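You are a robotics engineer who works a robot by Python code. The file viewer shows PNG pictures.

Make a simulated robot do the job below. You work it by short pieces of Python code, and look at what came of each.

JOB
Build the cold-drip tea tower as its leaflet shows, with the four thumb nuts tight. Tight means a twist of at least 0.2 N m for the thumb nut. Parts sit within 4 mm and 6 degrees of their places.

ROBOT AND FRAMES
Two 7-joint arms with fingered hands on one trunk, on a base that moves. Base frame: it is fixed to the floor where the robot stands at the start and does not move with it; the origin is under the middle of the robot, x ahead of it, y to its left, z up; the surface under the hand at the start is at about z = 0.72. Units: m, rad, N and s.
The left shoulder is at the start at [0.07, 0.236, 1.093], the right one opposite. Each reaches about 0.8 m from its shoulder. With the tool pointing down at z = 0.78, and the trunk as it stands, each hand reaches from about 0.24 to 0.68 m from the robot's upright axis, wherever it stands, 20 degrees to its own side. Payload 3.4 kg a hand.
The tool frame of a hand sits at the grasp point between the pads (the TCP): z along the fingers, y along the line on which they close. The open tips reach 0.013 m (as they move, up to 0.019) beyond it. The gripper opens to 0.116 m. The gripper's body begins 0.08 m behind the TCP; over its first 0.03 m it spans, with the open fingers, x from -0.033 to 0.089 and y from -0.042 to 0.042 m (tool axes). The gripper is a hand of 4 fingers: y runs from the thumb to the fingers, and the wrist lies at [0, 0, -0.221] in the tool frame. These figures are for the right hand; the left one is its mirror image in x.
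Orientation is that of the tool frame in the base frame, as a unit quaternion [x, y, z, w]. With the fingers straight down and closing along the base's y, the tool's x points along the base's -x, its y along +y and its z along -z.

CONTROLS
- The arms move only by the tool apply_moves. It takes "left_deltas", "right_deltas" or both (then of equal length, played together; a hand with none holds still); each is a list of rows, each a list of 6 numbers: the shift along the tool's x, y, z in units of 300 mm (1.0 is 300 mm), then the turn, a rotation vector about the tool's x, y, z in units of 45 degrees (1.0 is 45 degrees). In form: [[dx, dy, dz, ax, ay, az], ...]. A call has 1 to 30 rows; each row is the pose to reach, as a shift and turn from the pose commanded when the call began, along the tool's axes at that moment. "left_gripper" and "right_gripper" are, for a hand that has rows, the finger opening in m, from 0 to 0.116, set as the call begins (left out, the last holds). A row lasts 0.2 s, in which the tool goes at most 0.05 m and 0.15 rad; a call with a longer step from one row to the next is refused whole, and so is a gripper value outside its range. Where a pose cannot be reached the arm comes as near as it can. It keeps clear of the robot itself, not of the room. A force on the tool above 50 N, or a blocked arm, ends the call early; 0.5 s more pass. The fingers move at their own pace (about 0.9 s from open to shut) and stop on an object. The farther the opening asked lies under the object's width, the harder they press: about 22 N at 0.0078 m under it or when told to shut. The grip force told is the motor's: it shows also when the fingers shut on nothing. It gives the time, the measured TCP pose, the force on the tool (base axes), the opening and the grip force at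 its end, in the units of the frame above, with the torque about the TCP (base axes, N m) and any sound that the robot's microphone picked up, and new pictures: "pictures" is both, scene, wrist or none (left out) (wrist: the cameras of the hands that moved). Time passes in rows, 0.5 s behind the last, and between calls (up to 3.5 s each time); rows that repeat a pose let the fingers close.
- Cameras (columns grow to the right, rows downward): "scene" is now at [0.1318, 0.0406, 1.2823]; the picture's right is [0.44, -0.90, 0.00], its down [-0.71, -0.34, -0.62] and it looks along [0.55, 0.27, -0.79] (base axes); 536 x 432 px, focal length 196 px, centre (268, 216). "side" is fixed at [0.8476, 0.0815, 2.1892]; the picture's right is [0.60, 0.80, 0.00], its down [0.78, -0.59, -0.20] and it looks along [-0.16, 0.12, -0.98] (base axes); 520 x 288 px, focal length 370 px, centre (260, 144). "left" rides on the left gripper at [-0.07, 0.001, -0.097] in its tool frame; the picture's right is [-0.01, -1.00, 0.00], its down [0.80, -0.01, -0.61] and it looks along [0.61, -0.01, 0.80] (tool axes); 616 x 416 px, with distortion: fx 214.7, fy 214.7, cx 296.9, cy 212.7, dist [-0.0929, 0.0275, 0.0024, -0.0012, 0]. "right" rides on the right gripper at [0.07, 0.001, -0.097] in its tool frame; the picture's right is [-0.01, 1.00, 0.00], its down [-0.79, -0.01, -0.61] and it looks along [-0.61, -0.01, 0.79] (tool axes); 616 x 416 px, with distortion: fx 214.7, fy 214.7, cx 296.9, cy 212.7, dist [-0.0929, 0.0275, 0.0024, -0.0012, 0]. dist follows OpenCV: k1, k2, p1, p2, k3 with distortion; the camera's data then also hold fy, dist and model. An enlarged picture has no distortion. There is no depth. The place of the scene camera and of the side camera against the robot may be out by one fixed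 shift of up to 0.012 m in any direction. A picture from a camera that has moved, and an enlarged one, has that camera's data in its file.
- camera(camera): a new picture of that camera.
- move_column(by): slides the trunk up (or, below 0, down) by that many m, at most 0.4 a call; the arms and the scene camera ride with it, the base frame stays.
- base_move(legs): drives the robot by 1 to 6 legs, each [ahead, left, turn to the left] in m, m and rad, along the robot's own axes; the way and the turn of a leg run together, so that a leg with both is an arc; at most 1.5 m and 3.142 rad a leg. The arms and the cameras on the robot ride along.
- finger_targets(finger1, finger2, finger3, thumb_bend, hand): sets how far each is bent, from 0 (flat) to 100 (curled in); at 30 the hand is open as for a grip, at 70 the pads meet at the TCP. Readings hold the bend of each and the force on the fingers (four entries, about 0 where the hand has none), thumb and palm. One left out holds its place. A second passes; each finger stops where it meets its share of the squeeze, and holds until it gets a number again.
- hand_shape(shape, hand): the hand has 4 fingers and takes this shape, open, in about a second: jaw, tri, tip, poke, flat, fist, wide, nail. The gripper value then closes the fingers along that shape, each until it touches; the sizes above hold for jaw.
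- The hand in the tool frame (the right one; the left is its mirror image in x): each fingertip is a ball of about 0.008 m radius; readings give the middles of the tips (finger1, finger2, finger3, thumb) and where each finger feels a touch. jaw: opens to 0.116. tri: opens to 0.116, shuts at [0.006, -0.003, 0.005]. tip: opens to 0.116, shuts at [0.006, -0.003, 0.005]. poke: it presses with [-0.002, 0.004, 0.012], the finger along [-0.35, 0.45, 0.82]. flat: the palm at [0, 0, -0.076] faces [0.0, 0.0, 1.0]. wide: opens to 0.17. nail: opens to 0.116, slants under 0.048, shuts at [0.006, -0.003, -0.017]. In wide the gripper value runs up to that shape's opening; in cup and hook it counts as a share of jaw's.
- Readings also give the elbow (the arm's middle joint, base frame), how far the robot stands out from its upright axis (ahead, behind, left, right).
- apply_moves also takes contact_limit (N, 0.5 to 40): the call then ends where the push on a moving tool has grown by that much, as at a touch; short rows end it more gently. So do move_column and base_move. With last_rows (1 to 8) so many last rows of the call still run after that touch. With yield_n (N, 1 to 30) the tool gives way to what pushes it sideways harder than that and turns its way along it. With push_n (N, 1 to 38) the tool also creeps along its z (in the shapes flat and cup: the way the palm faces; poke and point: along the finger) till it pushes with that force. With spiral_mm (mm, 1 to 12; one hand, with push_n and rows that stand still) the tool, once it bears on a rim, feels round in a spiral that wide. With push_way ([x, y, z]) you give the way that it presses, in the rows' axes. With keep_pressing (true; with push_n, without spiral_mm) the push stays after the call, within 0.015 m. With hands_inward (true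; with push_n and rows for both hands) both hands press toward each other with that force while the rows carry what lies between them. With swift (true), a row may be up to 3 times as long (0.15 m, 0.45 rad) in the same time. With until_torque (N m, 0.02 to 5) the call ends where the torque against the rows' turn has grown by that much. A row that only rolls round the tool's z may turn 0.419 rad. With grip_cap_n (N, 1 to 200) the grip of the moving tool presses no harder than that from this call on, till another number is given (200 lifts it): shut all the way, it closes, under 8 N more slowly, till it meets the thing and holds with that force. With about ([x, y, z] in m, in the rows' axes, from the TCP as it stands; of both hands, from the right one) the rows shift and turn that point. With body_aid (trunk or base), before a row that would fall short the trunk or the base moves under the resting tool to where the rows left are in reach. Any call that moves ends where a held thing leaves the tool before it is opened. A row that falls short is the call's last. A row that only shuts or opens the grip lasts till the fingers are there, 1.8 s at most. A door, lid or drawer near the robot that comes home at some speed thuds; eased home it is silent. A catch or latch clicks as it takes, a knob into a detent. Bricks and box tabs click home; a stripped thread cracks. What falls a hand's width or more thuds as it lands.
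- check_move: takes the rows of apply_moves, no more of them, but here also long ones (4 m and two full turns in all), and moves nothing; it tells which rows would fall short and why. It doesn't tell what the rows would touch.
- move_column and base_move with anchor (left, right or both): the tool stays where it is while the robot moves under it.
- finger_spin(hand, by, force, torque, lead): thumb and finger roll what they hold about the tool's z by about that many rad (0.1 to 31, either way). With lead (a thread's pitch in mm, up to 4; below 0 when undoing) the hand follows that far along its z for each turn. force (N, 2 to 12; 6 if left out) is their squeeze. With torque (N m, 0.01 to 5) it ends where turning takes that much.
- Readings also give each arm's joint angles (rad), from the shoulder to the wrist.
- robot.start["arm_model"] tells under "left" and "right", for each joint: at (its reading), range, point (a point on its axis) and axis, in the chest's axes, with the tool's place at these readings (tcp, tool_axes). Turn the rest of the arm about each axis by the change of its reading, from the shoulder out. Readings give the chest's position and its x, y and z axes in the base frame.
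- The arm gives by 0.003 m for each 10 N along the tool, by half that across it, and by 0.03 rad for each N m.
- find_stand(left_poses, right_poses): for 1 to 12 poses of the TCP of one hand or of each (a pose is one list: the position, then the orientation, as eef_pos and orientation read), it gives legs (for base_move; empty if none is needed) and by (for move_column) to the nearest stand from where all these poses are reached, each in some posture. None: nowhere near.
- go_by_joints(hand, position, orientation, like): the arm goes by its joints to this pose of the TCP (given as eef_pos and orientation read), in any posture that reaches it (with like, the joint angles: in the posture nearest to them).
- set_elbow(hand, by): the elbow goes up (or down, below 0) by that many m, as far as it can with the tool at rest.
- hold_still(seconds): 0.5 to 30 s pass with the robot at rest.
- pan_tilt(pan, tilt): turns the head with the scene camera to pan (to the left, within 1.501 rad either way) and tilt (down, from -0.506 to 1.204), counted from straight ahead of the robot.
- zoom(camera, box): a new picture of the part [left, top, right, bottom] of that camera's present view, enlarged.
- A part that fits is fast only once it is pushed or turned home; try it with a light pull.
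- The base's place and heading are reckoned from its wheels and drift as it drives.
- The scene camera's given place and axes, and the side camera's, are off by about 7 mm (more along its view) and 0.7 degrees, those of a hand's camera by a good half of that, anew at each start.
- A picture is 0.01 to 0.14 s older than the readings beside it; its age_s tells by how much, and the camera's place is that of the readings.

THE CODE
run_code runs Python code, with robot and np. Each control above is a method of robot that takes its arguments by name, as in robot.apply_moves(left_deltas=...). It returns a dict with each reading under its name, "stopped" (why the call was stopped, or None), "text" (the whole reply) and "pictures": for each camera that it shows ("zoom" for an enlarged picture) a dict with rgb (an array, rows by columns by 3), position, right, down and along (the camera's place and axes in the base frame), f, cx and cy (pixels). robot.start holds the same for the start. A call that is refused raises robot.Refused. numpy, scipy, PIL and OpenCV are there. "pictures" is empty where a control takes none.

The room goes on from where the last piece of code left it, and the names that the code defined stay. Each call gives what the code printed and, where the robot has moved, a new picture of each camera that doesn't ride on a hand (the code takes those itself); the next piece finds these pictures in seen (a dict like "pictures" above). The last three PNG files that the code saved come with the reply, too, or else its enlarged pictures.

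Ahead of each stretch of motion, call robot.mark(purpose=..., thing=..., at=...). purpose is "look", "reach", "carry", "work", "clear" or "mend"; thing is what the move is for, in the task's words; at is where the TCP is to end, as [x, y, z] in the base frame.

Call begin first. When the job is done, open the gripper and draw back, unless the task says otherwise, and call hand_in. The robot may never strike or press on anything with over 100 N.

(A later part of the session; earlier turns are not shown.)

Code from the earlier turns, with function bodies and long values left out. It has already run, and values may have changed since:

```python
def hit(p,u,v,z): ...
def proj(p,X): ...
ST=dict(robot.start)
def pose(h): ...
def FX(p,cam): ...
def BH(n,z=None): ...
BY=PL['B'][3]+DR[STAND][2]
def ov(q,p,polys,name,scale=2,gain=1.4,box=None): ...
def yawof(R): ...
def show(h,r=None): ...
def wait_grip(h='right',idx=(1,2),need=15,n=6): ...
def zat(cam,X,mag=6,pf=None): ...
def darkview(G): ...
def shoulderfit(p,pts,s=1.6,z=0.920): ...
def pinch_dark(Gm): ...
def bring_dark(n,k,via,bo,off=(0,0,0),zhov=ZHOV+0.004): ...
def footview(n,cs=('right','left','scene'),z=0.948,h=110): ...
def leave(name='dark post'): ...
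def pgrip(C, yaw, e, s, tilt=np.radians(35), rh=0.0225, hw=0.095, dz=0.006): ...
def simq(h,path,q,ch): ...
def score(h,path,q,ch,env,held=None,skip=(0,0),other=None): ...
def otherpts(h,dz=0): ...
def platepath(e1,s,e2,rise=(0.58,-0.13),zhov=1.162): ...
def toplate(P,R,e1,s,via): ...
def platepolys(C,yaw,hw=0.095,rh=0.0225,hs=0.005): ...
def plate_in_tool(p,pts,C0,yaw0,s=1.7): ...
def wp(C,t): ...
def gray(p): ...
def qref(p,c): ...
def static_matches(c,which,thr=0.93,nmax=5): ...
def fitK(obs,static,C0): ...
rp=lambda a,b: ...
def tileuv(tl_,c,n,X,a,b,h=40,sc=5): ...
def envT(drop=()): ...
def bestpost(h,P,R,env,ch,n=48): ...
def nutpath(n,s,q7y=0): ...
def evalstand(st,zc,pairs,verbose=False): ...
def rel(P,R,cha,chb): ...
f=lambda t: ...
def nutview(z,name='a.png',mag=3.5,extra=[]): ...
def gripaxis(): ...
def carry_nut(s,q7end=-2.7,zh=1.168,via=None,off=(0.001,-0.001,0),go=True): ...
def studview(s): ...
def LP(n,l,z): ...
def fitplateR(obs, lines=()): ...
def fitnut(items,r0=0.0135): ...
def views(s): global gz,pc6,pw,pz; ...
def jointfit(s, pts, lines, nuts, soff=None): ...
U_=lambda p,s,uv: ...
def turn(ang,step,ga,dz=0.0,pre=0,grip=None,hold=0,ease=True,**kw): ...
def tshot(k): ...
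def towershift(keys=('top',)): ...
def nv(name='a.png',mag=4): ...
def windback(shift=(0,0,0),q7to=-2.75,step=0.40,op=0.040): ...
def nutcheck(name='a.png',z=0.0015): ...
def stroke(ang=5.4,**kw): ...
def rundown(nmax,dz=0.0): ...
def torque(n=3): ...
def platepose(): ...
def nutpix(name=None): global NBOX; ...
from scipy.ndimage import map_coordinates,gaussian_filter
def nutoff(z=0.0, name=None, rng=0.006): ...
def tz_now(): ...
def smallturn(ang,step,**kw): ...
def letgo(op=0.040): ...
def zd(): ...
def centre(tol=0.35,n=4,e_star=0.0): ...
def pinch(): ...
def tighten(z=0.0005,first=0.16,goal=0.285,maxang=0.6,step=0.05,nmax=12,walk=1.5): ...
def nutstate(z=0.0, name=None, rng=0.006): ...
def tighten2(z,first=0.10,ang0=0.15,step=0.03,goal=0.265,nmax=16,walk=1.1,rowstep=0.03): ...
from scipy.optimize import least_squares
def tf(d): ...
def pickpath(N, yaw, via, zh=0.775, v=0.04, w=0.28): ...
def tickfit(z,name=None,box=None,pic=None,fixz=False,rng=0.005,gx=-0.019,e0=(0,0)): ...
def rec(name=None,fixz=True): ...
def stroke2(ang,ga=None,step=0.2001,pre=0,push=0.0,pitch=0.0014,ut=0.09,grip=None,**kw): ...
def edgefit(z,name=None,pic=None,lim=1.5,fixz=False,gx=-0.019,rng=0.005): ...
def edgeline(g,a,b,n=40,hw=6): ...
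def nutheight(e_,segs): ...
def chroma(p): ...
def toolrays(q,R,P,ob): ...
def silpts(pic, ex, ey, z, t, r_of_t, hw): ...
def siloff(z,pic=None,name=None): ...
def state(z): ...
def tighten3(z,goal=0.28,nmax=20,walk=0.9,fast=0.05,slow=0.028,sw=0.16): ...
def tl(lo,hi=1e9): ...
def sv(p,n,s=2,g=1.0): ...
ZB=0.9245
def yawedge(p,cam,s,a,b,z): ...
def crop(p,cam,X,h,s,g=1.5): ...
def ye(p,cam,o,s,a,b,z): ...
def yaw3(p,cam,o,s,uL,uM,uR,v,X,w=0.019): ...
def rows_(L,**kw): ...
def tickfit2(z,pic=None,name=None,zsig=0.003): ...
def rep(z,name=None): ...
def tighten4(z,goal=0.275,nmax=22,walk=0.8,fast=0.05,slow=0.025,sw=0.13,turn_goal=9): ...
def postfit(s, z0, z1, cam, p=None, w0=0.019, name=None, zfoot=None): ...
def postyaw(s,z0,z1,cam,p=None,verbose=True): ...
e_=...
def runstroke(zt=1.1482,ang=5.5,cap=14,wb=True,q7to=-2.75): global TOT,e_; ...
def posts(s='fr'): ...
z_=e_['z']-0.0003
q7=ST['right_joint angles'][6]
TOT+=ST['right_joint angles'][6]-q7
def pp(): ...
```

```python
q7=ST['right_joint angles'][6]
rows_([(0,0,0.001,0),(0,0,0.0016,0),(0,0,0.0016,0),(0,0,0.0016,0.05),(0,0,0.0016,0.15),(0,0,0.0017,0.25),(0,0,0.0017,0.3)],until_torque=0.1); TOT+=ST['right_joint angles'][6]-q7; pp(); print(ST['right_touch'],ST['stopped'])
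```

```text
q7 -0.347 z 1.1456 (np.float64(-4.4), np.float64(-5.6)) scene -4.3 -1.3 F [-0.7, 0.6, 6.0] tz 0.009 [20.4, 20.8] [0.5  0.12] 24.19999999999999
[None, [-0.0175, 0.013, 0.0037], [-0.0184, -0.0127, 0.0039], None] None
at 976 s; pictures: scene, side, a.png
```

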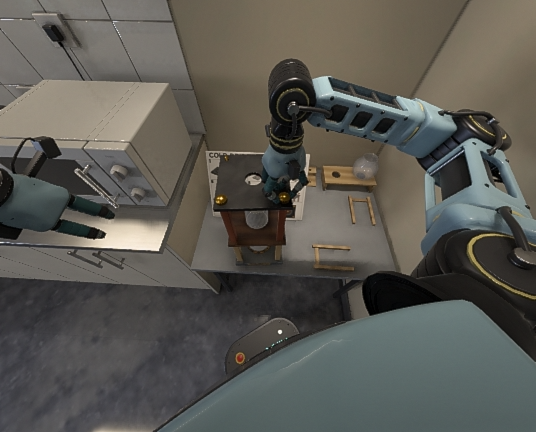

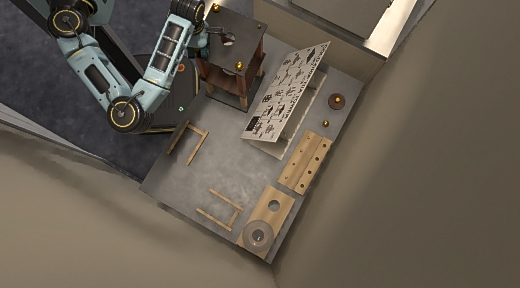

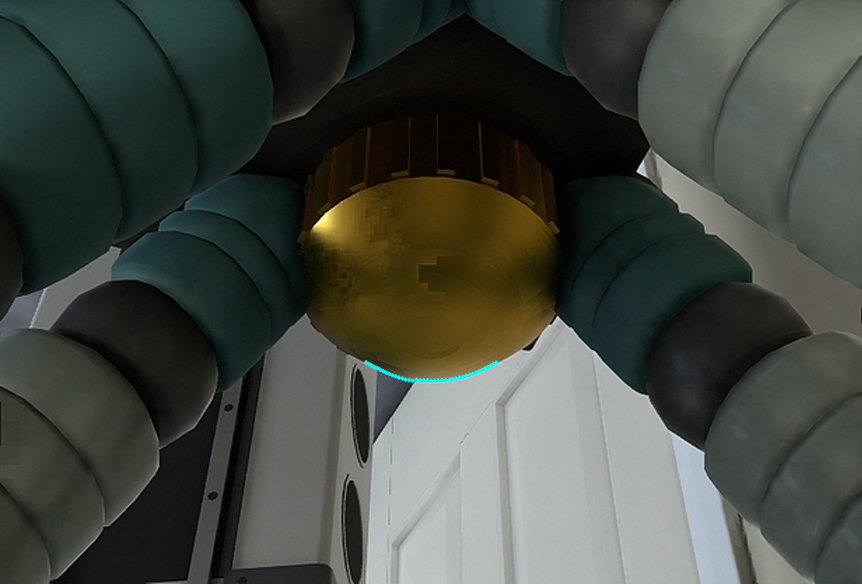

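```python
q7=ST['right_joint angles'][6]
rows_([(0,0,-0.002,0),(0,0,-0.0038,0),(0,0,-0.004,-0.06),(0,0,-0.004,-0.15),(0,0,-0.004,-0.24),(0,0,-0.004,-0.28),(0,0,-0.004,-0.28),(0,0,-0.002,-0.28),(0,0,0.0,-0.28),(0,0,0.0,-0.28)]); TOT+=ST['right_joint angles'][6]-q7; pp()
```

```text
q7 -0.599 z 1.1458 (np.float64(-0.7), np.float64(-4.8)) scene -1.8 -1.0 F [-1.2, -1.2, 3.0] tz -0.005 [20.5, 20.6] [0.72 0.16] 23.94799999999999
at 978 s; pictures: scene, side, a.png
```

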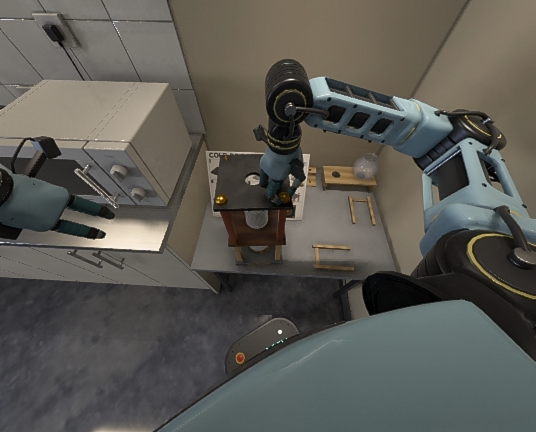

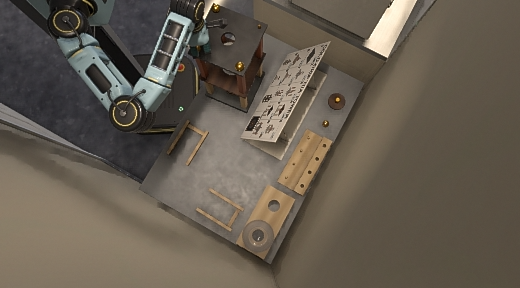

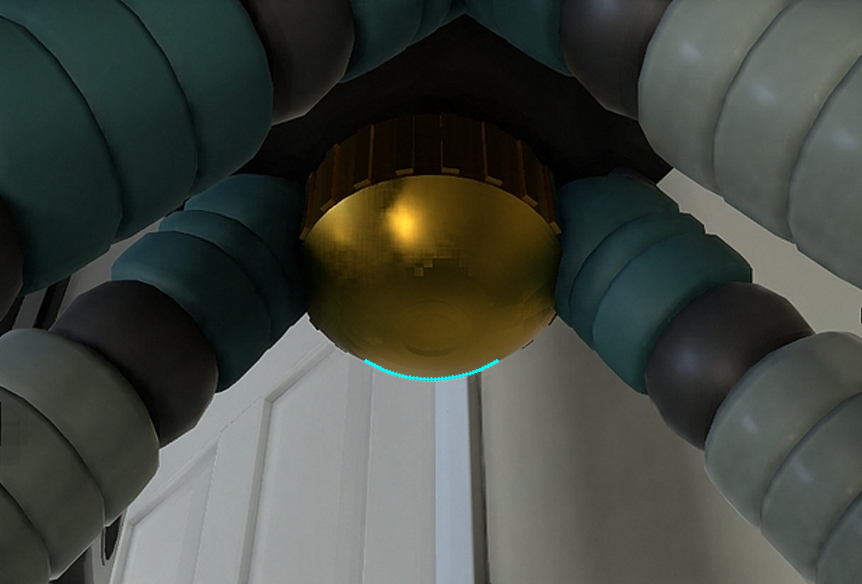

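```python
q7=ST['right_joint angles'][6]
L=[(0,0,0.0013,0),(0,0,0.0015,0),(0,0,0.0015,0)]+[(0,0,0.0015+0.0002*a,a) for a in np.cumsum(np.r_[0.035,np.full(24,0.07),0.035])]
rows_(L,until_torque=0.085); TOT+=ST['right_joint angles'][6]-q7; pp(); print(ST['stopped'],ST['right_touch'])
```

```text
q7 -0.517 z 1.1466 (np.float64(-2.3), np.float64(-4.1)) scene -2.8 0.6 F [-1.4, -1.2, 1.2] tz -0.025 [20.5, 20.8] [0.06 0.49] 24.02999999999999
stopped in row 7 (right hand): the torque grew by the amount asked; the commanded pose is now the measured one [None, [-0.0181, 0.0143, 0.004], [-0.0188, -0.0124, 0.0039], None]
at 980 s; pictures: scene, side, a.png
```

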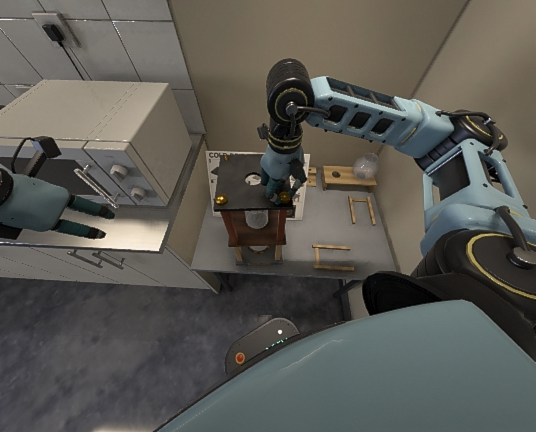

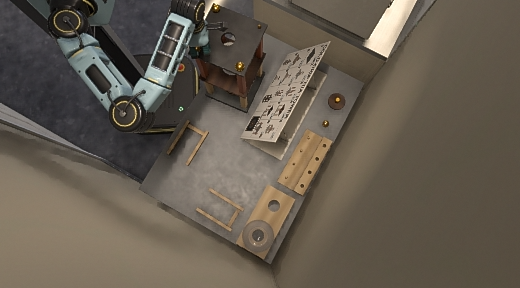

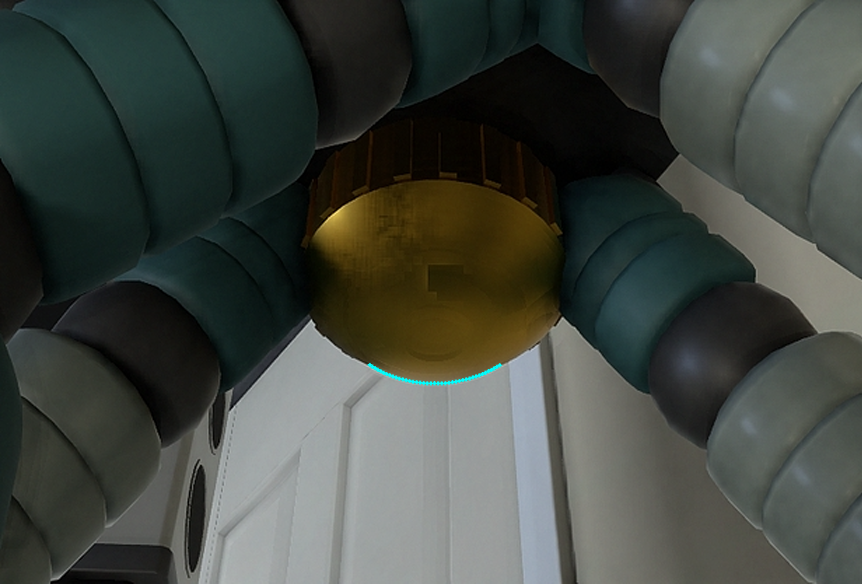

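```python
P,R=pose('right'); print(yawof(R))
rows_([(0,0,-0.001,0),(0,0,-0.003,0.08),(0,0,-0.0036,0.22),(0,0,-0.0036,0.36),(0,0,-0.0036,0.5),(0,0,-0.0036,0.64),(0,0,-0.0036,0.78),(0,0,-0.0036,0.88)],right_gripper=0.036)
show('right'); e_=edgefit(0.002,lim=1.6,name='a.png'); print(tf(e_),siloff(e_['z']),posts())
```

```text
-2.122147221363566
right t=982.5 stop: None | P [0.3398 0.2357 1.1477] tb [0.4071 0.0726 1.1477] z [-0.005  0.008 -1.   ] yaw -2.995 F [0.2, 0.4, -0.1] T [-0.02, -0.02, 0.02] gap 0.036 ff [0.1, 0.0, 0.1, 0.0, 0.0, 0.1] q [ 1.3   1.13 -1.09  2.21 -1.52  1.82  0.32] elbow [ 0.39 -0.23  1.29] chestz 1.3174 []
{'e': array([-1.51,  0.28]), 'z': 0.00193, 'n': 110, 'mad': 0.97, 'Z': 1.1458} (array([-0.81,  0.32]), 0.17) (np.float64(-3.0), np.float64(-5.0))
at 982 s; pictures: scene, side, a.png
```

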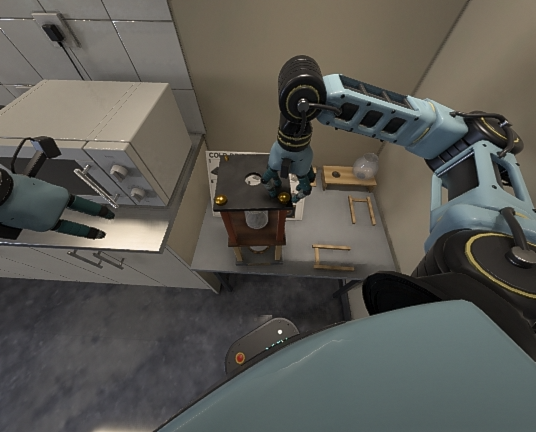

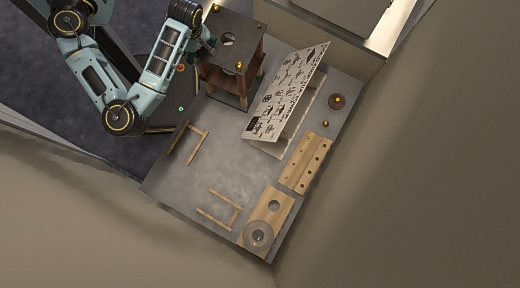

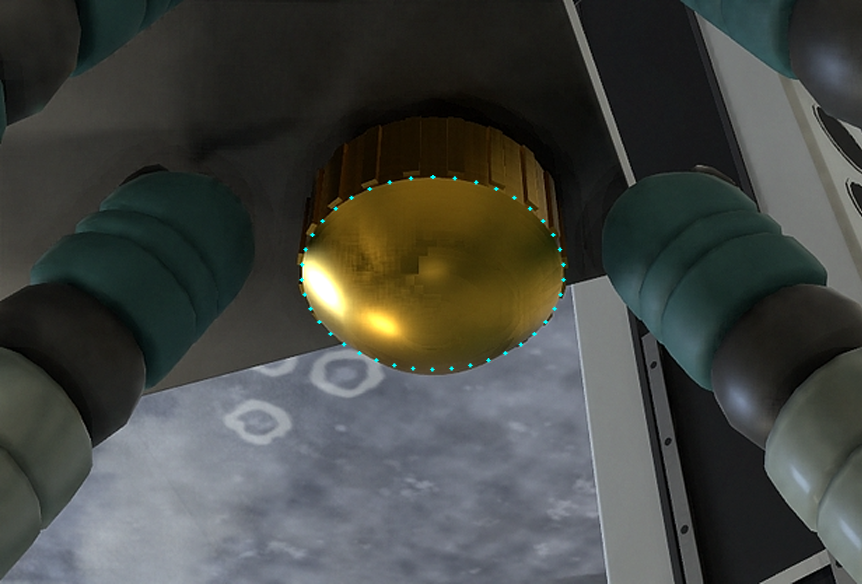

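```python
rows_([(-0.0008,0.0002,-0.0013,0)]); z_=0.0028; print(siloff(z_))
rows_([(0,0,0,0)],right_gripper=0.0,grip_cap_n=200); wait_grip(need=17,n=3); print(siloff(z_-0.0008),ST['right_wrist_force'],ST['right_touch'])
rows_([(0,0,0.0014,0),(0,0,0.0028,0),(0,0,0.0028,0)]); z_=0.001; pp(); print(ST['right_touch'])
```

```text
(array([ 0.8 , -0.02]), 0.19)
(array([-0.51, -0.4 ]), 0.21) [1.1, -0.1, -1.6] [None, [-0.0205, 0.0127, 0.0043], [-0.0202, -0.013, 0.0048], None]
q7 0.330 z 1.1479 (np.float64(-4.2), np.float64(-5.5)) scene -4.0 -1.7 F [1.0, 0.2, 2.8] tz 0.001 [18.8, 18.8] [-0.12 -0.38] 24.02999999999999
[None, [-0.0201, 0.0131, 0.0044], [-0.0193, -0.0128, 0.0049], None]
at 995 s; pictures: scene, side, a.png
```

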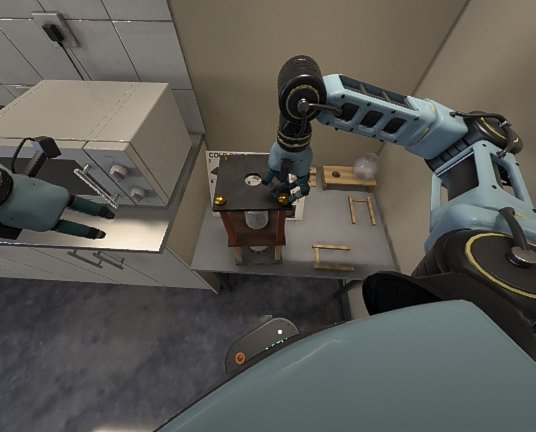

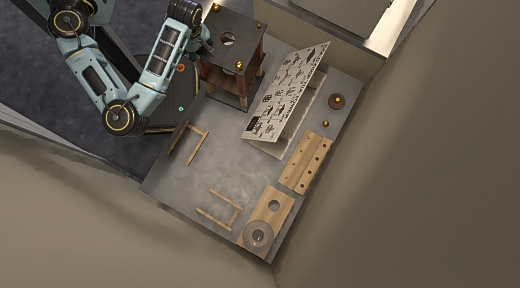

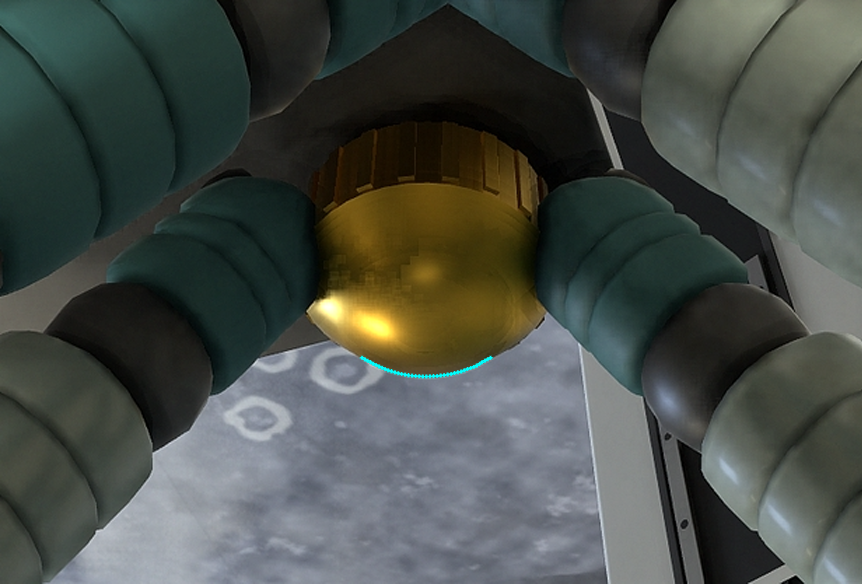

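```python
q7=ST['right_joint angles'][6]
L=[(0,0,0.0013,0),(0,0,0.0015,0)]+[(0,0,0.0015+0.0002*a,a) for a in np.cumsum(np.r_[0.035,np.full(7,0.07),0.035])]
rows_(L); TOT+=ST['right_joint angles'][6]-q7; pp(); print(ST['stopped'],ST['right_touch'])
```

```text
q7 0.883 z 1.1481 (np.float64(-4.7), np.float64(-6.0)) scene -4.7 -1.7 F [0.8, -1.4, 6.9] tz 0.051 [20.1, 19.1] [-1.71 -0.76] 24.58299999999999
None [None, [-0.02, 0.0127, 0.0044], [-0.0196, -0.0133, 0.0021], None]
at 1004 s; pictures: scene, side, a.png
```

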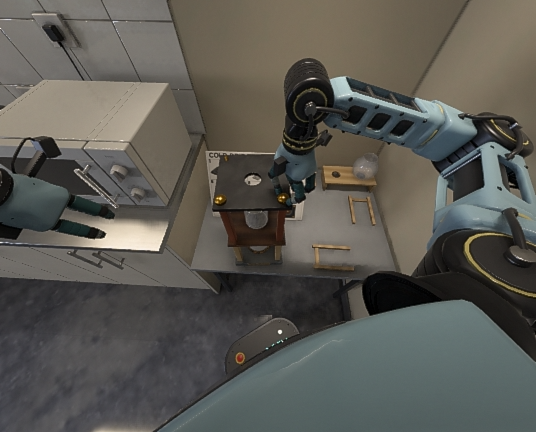

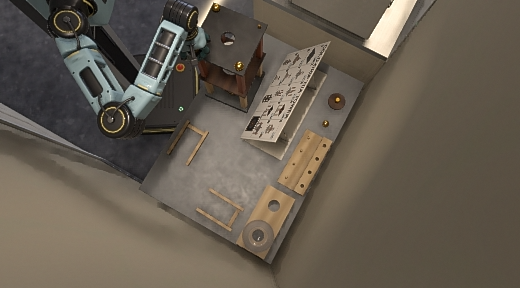

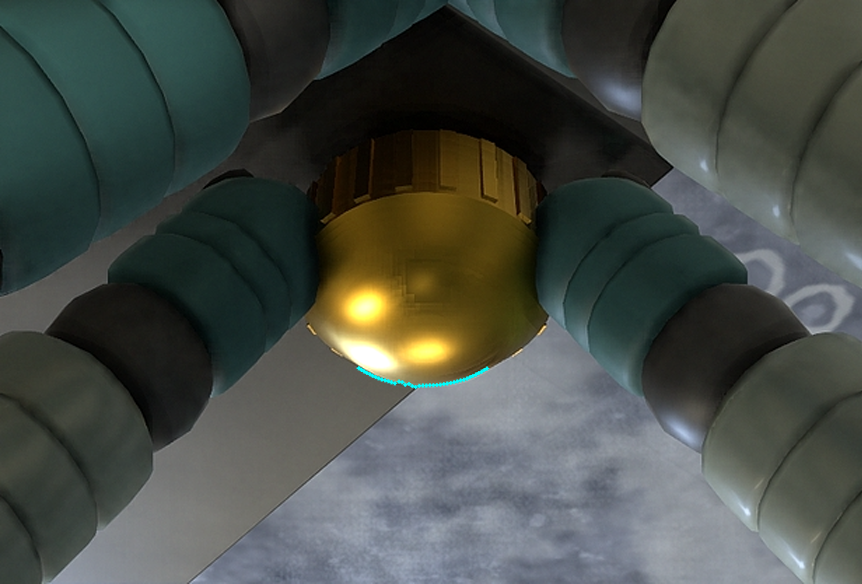

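```python
q7=ST['right_joint angles'][6]
rows_([(0,0,-0.0025,0),(0,0,-0.0042,0),(0,0,-0.0044,-0.06),(0,0,-0.0044,-0.16),(0,0,-0.0044,-0.26),(0,0,-0.0044,-0.34),(0,0,-0.0044,-0.38)]); TOT+=ST['right_joint angles'][6]-q7; pp()
rows_([(0,0,0,0),(0,0,0.0002,0.12),(0,0,0.0003,0.26),(0,0,0.0003,0.36)],right_gripper=0.036); e_=edgefit(0.002,lim=1.6,name='b.png'); show('right'); print(tf(e_),siloff(e_['z']),siloff(pose('right')[0][2]-1.1465),posts())
```

```text
q7 0.515 z 1.1498 (np.float64(-3.6), np.float64(-5.5)) scene -3.1 -1.7 F [1.4, -0.3, -1.0] tz -0.092 [17.6, 18.4] [-1.03 -0.38] 24.214999999999993
right t=1015.2 stop: None | P [0.3354 0.2242 1.1498] tb [0.3983 0.064  1.1498] z [-0.003  0.005 -1.   ] yaw 2.745 F [0.1, -0.2, 0.4] T [0.04, 0.02, 0.06] gap 0.035 ff [0.1, 0.1, 0.1, 0.0, 0.1, 0.1] q [ 1.35  1.17 -1.12  2.25 -1.48  1.81  0.88] elbow [ 0.38 -0.23  1.29] chestz 1.3131 []
{'e': array([0.48, 0.33]), 'z': 0.00188, 'n': 96, 'mad': 1.28, 'Z': 1.148} (array([ 1.72, -0.22]), 0.4) (array([ 0.16, -0.26]), 0.35) (np.float64(-3.6), np.float64(-4.9))
at 1015 s; pictures: scene, side, a.png, b.png
```

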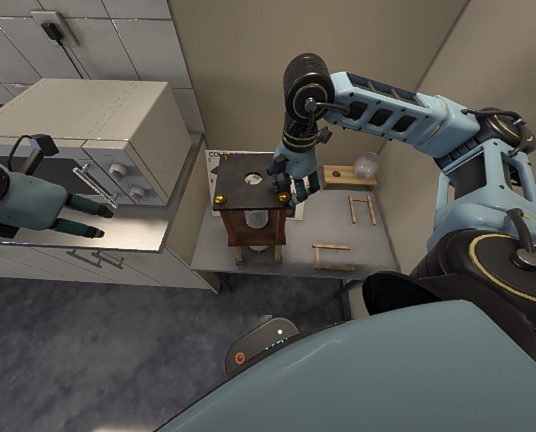

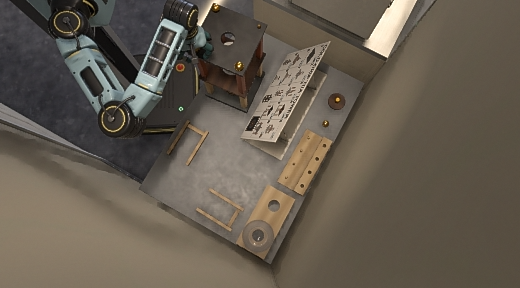

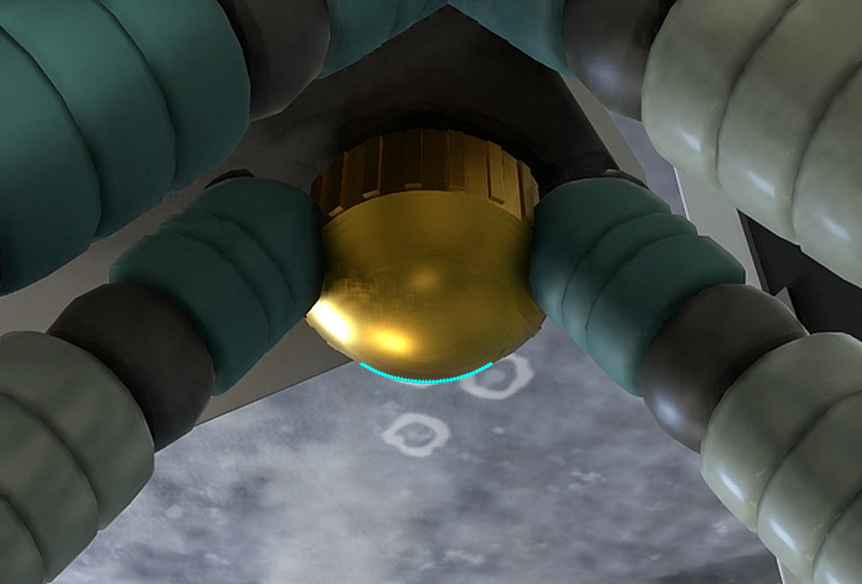

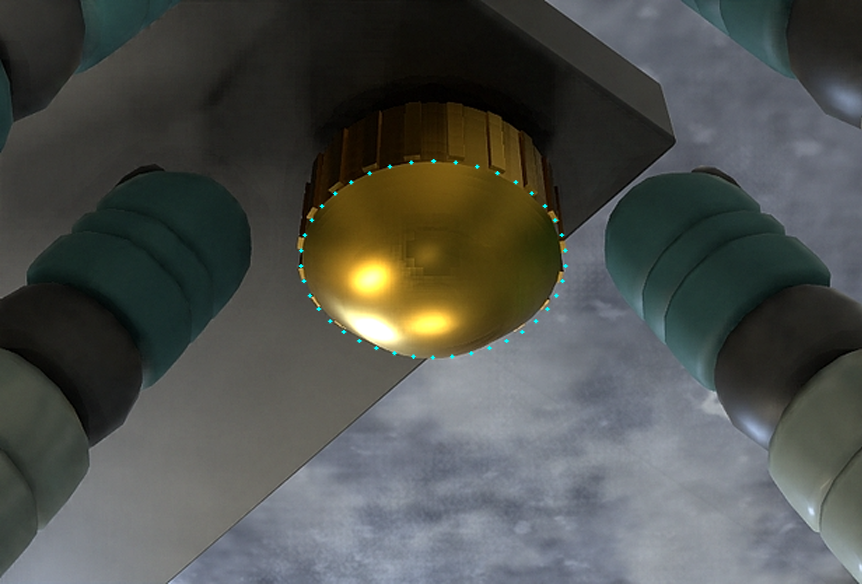

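```python
rows_([(-0.0002,0,v*0.001,0) for v in (0.6,1.2,1.2,1.2,1.2,1.2,1.2,1.4,1.9,2.5,3.1,3.7,4.2,4.6,4.6)],right_gripper=0.0); z_=0.0005; pp(); print(ST['right_touch'],ST['right_mean force'] if 'right_mean force' in ST else '')
```

```text
q7 0.873 z 1.1470 (np.float64(-5.8), np.float64(-5.0)) scene -4.7 -0.7 F [1.2, -0.1, 6.3] tz 0.034 [20.9, 20.9] [0.2  0.18] 24.214999999999993
[None, [-0.019, 0.0142, 0.0036], [-0.0181, -0.0126, 0.0045], None]
at 1020 s; pictures: scene, side, a.png
```

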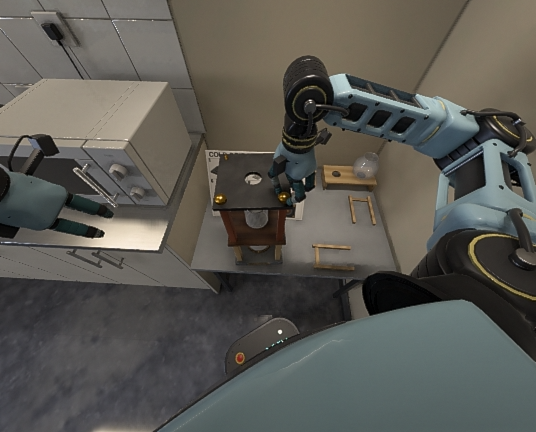

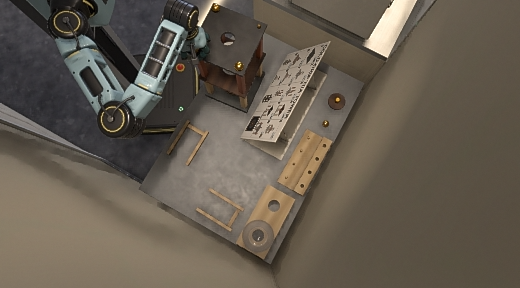

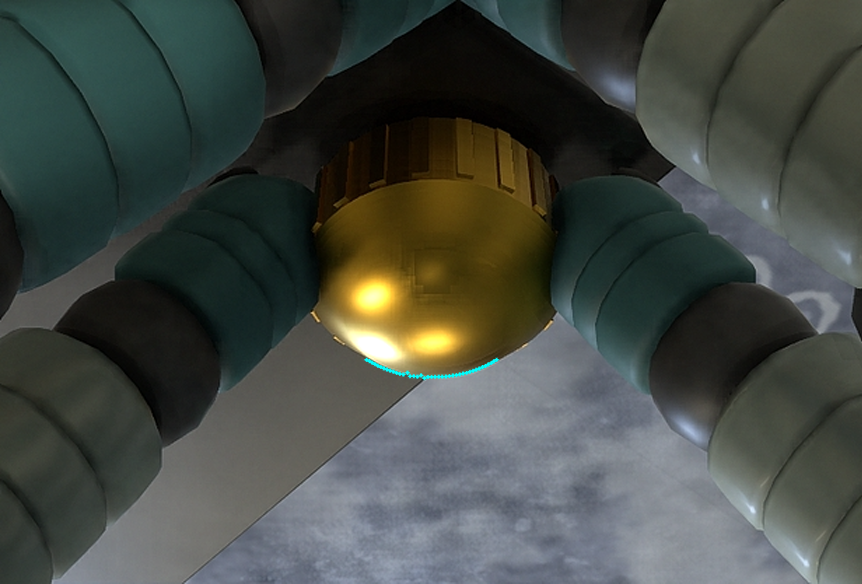

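```python
pw=robot.camera(camera='right')['pictures']['right']; sv(pw,'a.png',1.8,1.5)
pf=zat('right',BH('fr',ZB),6); sv(pf,'b.png',1.8,1.8)
```

```text
at 1020 s; pictures: a.png, b.png
```

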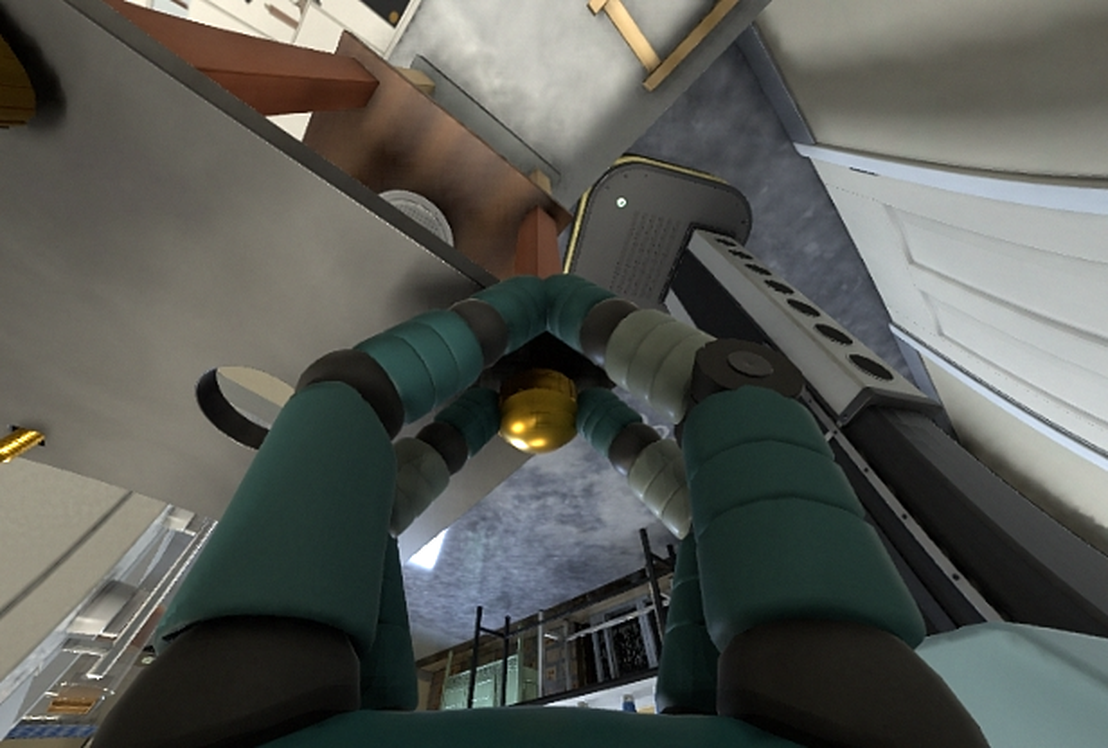

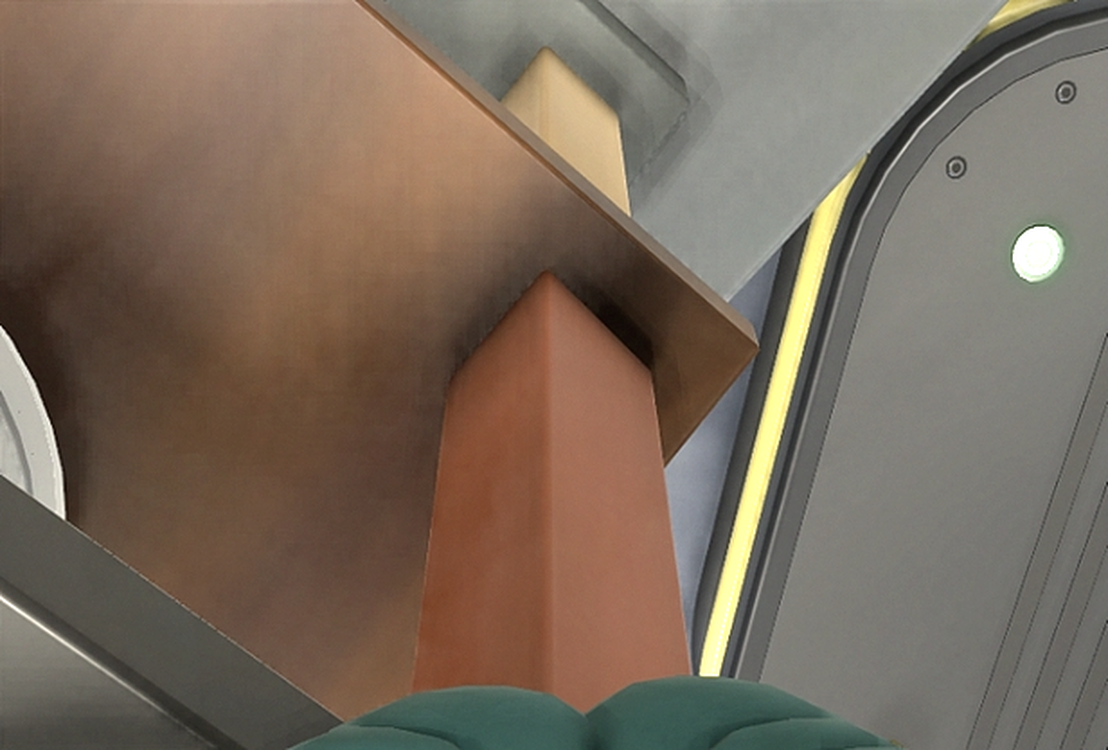

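```python
def yawseg(p,cam,s,a,b,z,hw=3,ch=None):
    q=FX(p,cam); im=np.asarray(p['rgb']).astype(float); g=gaussian_filter(np.log(im[...,0]+10) if ch is None else ch(im),0.6)
    L=edgeline(g,np.array(a)/s,np.array(b)/s,n=30,hw=hw); X=np.array([hit(q,u_,v_,z)[:2] for u_,v_ in L]); m=X.mean(0); d=np.linalg.svd(X-m)[2][0]
    for it in range(2):
        r_=(X-m)@np.array([-d[1],d[0]]); k=np.abs(r_)<2.5*np.median(np.abs(r_))+1e-5; m=X[k].mean(0); d=np.linalg.svd(X[k]-m)[2][0]
    return round(float((np.degrees(np.arctan2(d[1],d[0])-BY)+45)%90-45),2),round(float(np.median(np.abs(r_))*1000),3)
for nm,a,b,z in (('dark',(458,370),(535,281),ZB),('dark',(560,280),(643,358),ZB),('plate',(400,45),(730,325),ZB),('plate',(745,362),(672,455),ZB),('light',(507,97),(537,56),0.748),('light',(556,55),(608,106),0.748),('base',(590,8),(680,92),0.748)):
    print(nm,yawseg(pf,'right',1.8,a,b,z))
print(postyaw('fr',0.94,1.0,'right'), postyaw('br',0.94,0.98,'right'))
pb=zat('right',BH('br',ZB),6); sv(pb,'a.png',1.8,1.8)
```

```text
dark (-5.56, 0.043)
dark (-4.3, 0.023)
plate (0.55, 0.081)
plate (0.8, 0.069)
light (-5.94, 0.037)
light (-0.6, 0.029)
base (-0.86, 0.044)
fr 0.94 right yaw -6.9 width 19.8 shift across 1.0 faces 14.0 14.0
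br 0.94 right yaw -4.0 width 19.6 shift across -2.7 faces 12.2 15.4
-6.873895680437291 -3.97316036521487
at 1020 s; pictures: a.png
```

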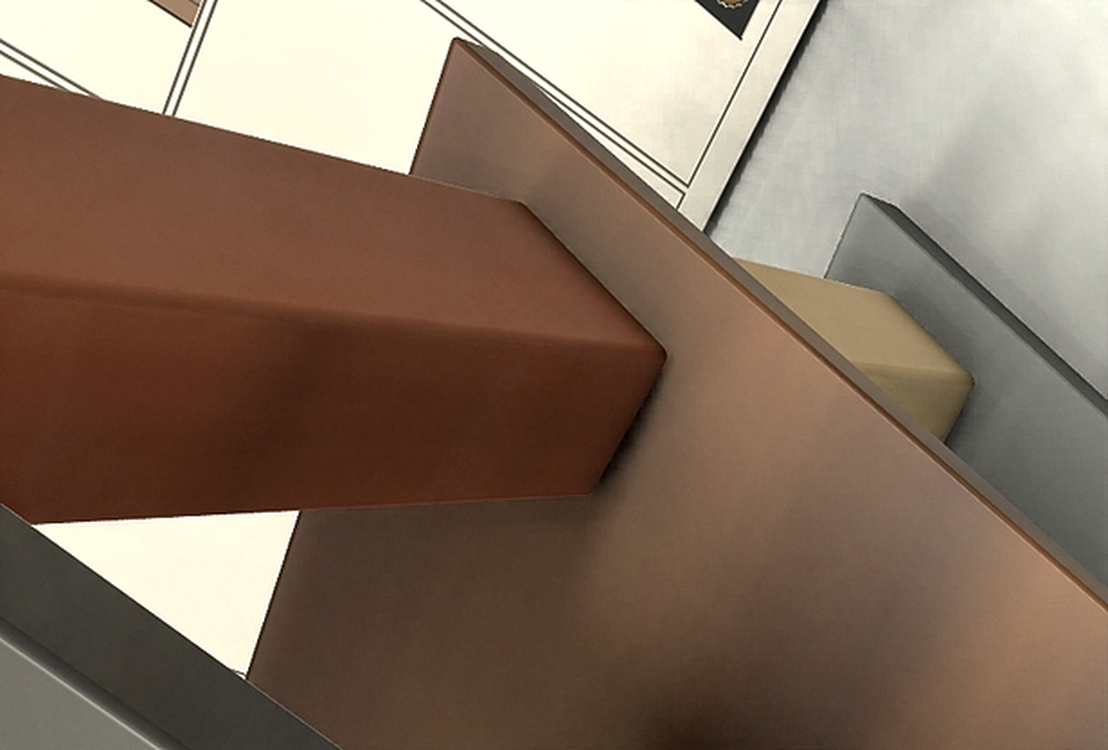

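```python
blue=lambda im:np.log(im[...,2]+10)-np.log(im[...,0]+10)
for nm,a,b,z in (('dark',(532,211),(655,341),ZB),('dark',(658,374),(602,478),ZB),('plate',(480,62),(1100,610),ZB),('plate',(452,50),(414,165),ZB),('light',(897,300),(966,370),0.748),('light',(969,394),(949,433),0.748),('base',(872,202),(1100,410),0.748),('base',(857,204),(829,268),0.748)):
    print(nm,yawseg(pb,'right',1.8,a,b,z),yawseg(pb,'right',1.8,a,b,z,ch=blue))
for nm,a,b,z in (('dark',(458,370),(535,281),ZB),('dark',(560,280),(643,358),ZB),('light',(507,97),(537,56),0.748),('light',(556,55),(608,106),0.748)):
    print(nm,yawseg(pf,'right',1.8,a,b,z,ch=blue))
```

```text
dark (-7.04, 0.008) (-7.03, 0.01)
dark (-7.19, 0.03) (-7.03, 0.077)
plate (-0.31, 0.026) (-0.76, 0.094)
plate (-0.19, 0.017) (-0.23, 0.021)
light (-3.49, 0.043) (-3.77, 0.016)
light (0.09, 0.065) (-2.6, 0.042)
base (-0.27, 0.026) (-0.28, 0.269)
base (-0.25, 0.031) (-0.56, 0.07)
dark (-4.92, 0.041)
dark (-3.98, 0.044)
light (-2.81, 0.028)
light (-2.22, 0.017)
at 1020 s; pictures: none, as the robot has not moved
```

```python
def footyaw(s,z,cam,p=None,name=None,w_=0.0194,plate=True):
    # yaw of a post's foot from its two near edges; search over shift and yaw, then sub-pixel lines
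    p=zat(cam,BH(s,z),6) if p is None else p; q=FX(p,cam); C=np.asarray(q['position']); im=np.asarray(p['rgb']).astype(float)
    G=[gaussian_filter(np.log(im[...,k]+10),0.8) for k in range(3)]; t=np.linspace(-0.38,0.38,14)*w_
    def edges(v):
        out=[]
        for k in range(4):
            n_=Rz(BY+v[2]+k*np.pi/2)[:,0]; t_=Rz(BY+v[2]+k*np.pi/2)[:,1]; m=np.r_[BH(s)[:2]+v[:2],z]+n_*w_/2
            if (C-m)[:2]@n_[:2]>0.012: out.append((m,n_,t_))
        return out
    def sc(v):
        tot=0
        for m,n_,t_ in edges(v):
            X=m+t[:,None]*t_; a=proj(q,X+n_*0.0005)-0.5; b=proj(q,X-n_*0.0005)-0.5
            tot+=np.sqrt(np.linalg.norm([np.mean(map_coordinates(g,a[:,::-1].T,order=1)-map_coordinates(g,b[:,::-1].T,order=1)) for g in G]))
        return tot
    best=max((sc(np.array([a,b,y])),a,b,y) for a in np.arange(-0.005,0.0051,0.0007) for b in np.arange(-0.005,0.0051,0.0007) for y in np.radians([-8,-4,0,4])); v=np.array(best[1:]); res=[]; polys=[]
    for m,n_,t_ in edges(v):
        ss=np.linspace(-0.0011,0.0011,45); off=[]; tt=np.linspace(-0.38,0.38,24)*w_
        for ti in tt:
            uv=proj(q,m+ti*t_+ss[:,None]*n_)-0.5; gr=np.linalg.norm([np.gradient(map_coordinates(g,uv[:,::-1].T,order=1)) for g in G],axis=0); k=gr.argmax(); W=np.clip(gr-0.55*gr[k],0,None); off.append(W@ss/W.sum())
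        off=np.array(off); f_=least_squares(lambda c:(off-c[0]-c[1]*tt)/0.00004,[0,0],loss='cauchy',x_scale=[1e-4,0.01]); res.append((round(float(np.degrees(v[2]-f_.x[1])),1),round(float(np.median(np.abs(f_.fun))*0.04),3))); polys+=[(m+ti*t_+o*n_)[None] for ti,o in zip(tt[::3],off[::3])]
    if name: ov(q,p,polys,name,1.6,1.6)
    return res
print('br',footyaw('br',ZB,'right',pb),footyaw('br',0.748,'right',pb),'fr',footyaw('fr',ZB,'right',pf),footyaw('fr',0.748,'right',pf))
pl=zat('left',BH('fl',0.87),6); print('fl',footyaw('fl',ZB,'left',pl,name='a.png'),footyaw('fl',0.748,'left',pl,name='b.png'))
print('side br',footyaw('br',ZB,'side'),footyaw('br',0.748,'side'),'fr',footyaw('fr',ZB,'side'),footyaw('fr',0.748,'side'),'bl',footyaw('bl',ZB,'side'),footyaw('bl',0.748,'side'))
print('scene fl',footyaw('fl',ZB,'scene'),footyaw('fl',0.748,'scene'),'fr',footyaw('fr',ZB,'scene'),footyaw('fr',0.748,'scene'))
```

```text
br [(-6.6, 0.09), (-7.1, 0.014)] [(-2.1, 0.076), (-3.2, 0.064)] fr [(-6.4, 0.047), (-4.5, 0.022)] [(-3.5, 0.151), (-1.1, 0.043)]
fl [(-5.2, 0.013), (-5.4, 0.008)] [(-3.0, 0.022), (-3.2, 0.025)]
side br [(-7.1, 0.073), (-6.3, 0.026)] [(-4.2, 0.061), (-3.3, 0.043)] fr [(-5.1, 0.224), (-3.4, 0.048)] [(-2.8, 0.055), (-3.8, 0.273)] bl [(-0.1, 0.049), (-1.0, 0.067)] [(-0.2, 0.033), (-0.4, 0.06)]
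scene fl [(-4.0, 0.13), (-5.0, 0.052)] [(-2.9, 0.033), (-3.3, 0.025)] fr [(-3.9, 0.057), (-3.8, 0.081)] [(-3.2, 0.001), (-3.0, 0.037)]
at 1020 s; pictures: a.png, b.png
```

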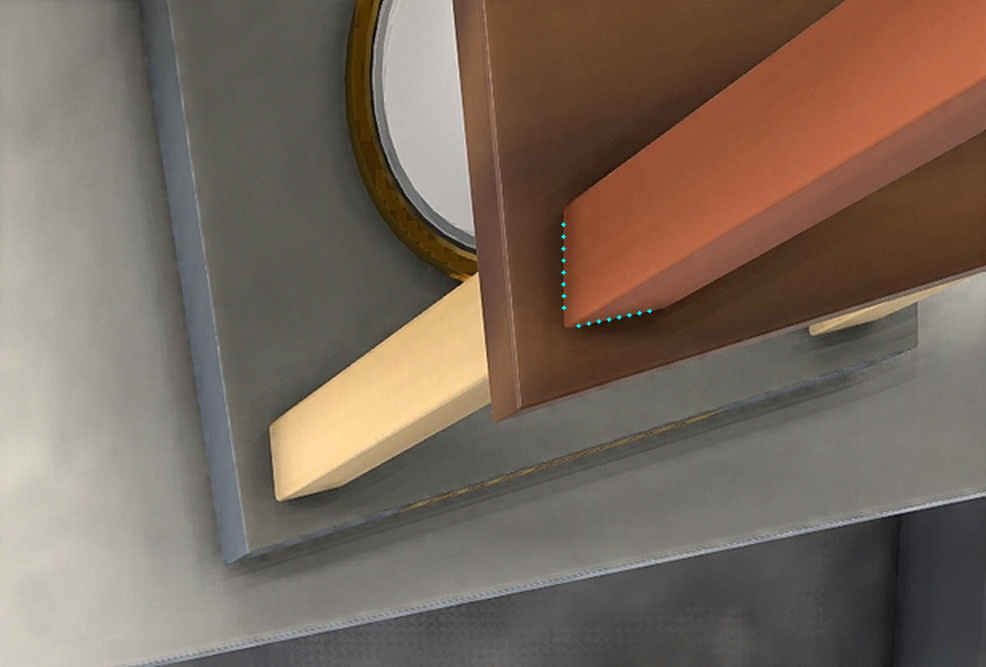

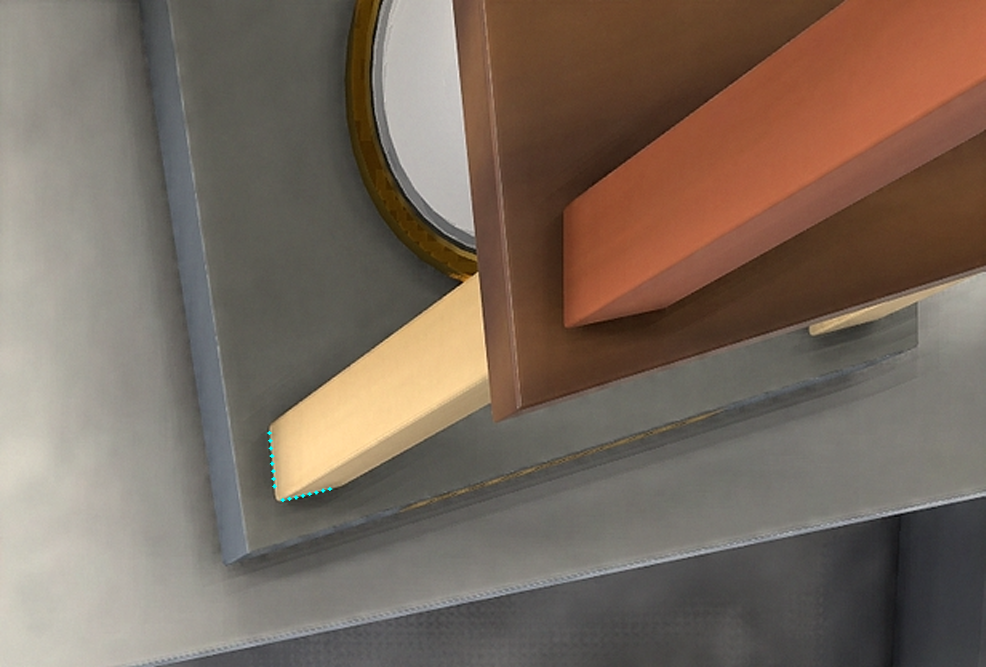

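```python
import inspect
from PIL import Image
for c,n in (('scene','a.png'),('side','b.png'),('right','c.png')):
    p=robot.camera(camera=c)['pictures'][c]; im=Image.fromarray(np.asarray(p['rgb']).astype(np.uint8)); im=im.resize((im.width*2,im.height*2),Image.LANCZOS); im.save(n)
```

```text
at 1020 s; pictures: a.png, b.png, c.png
```

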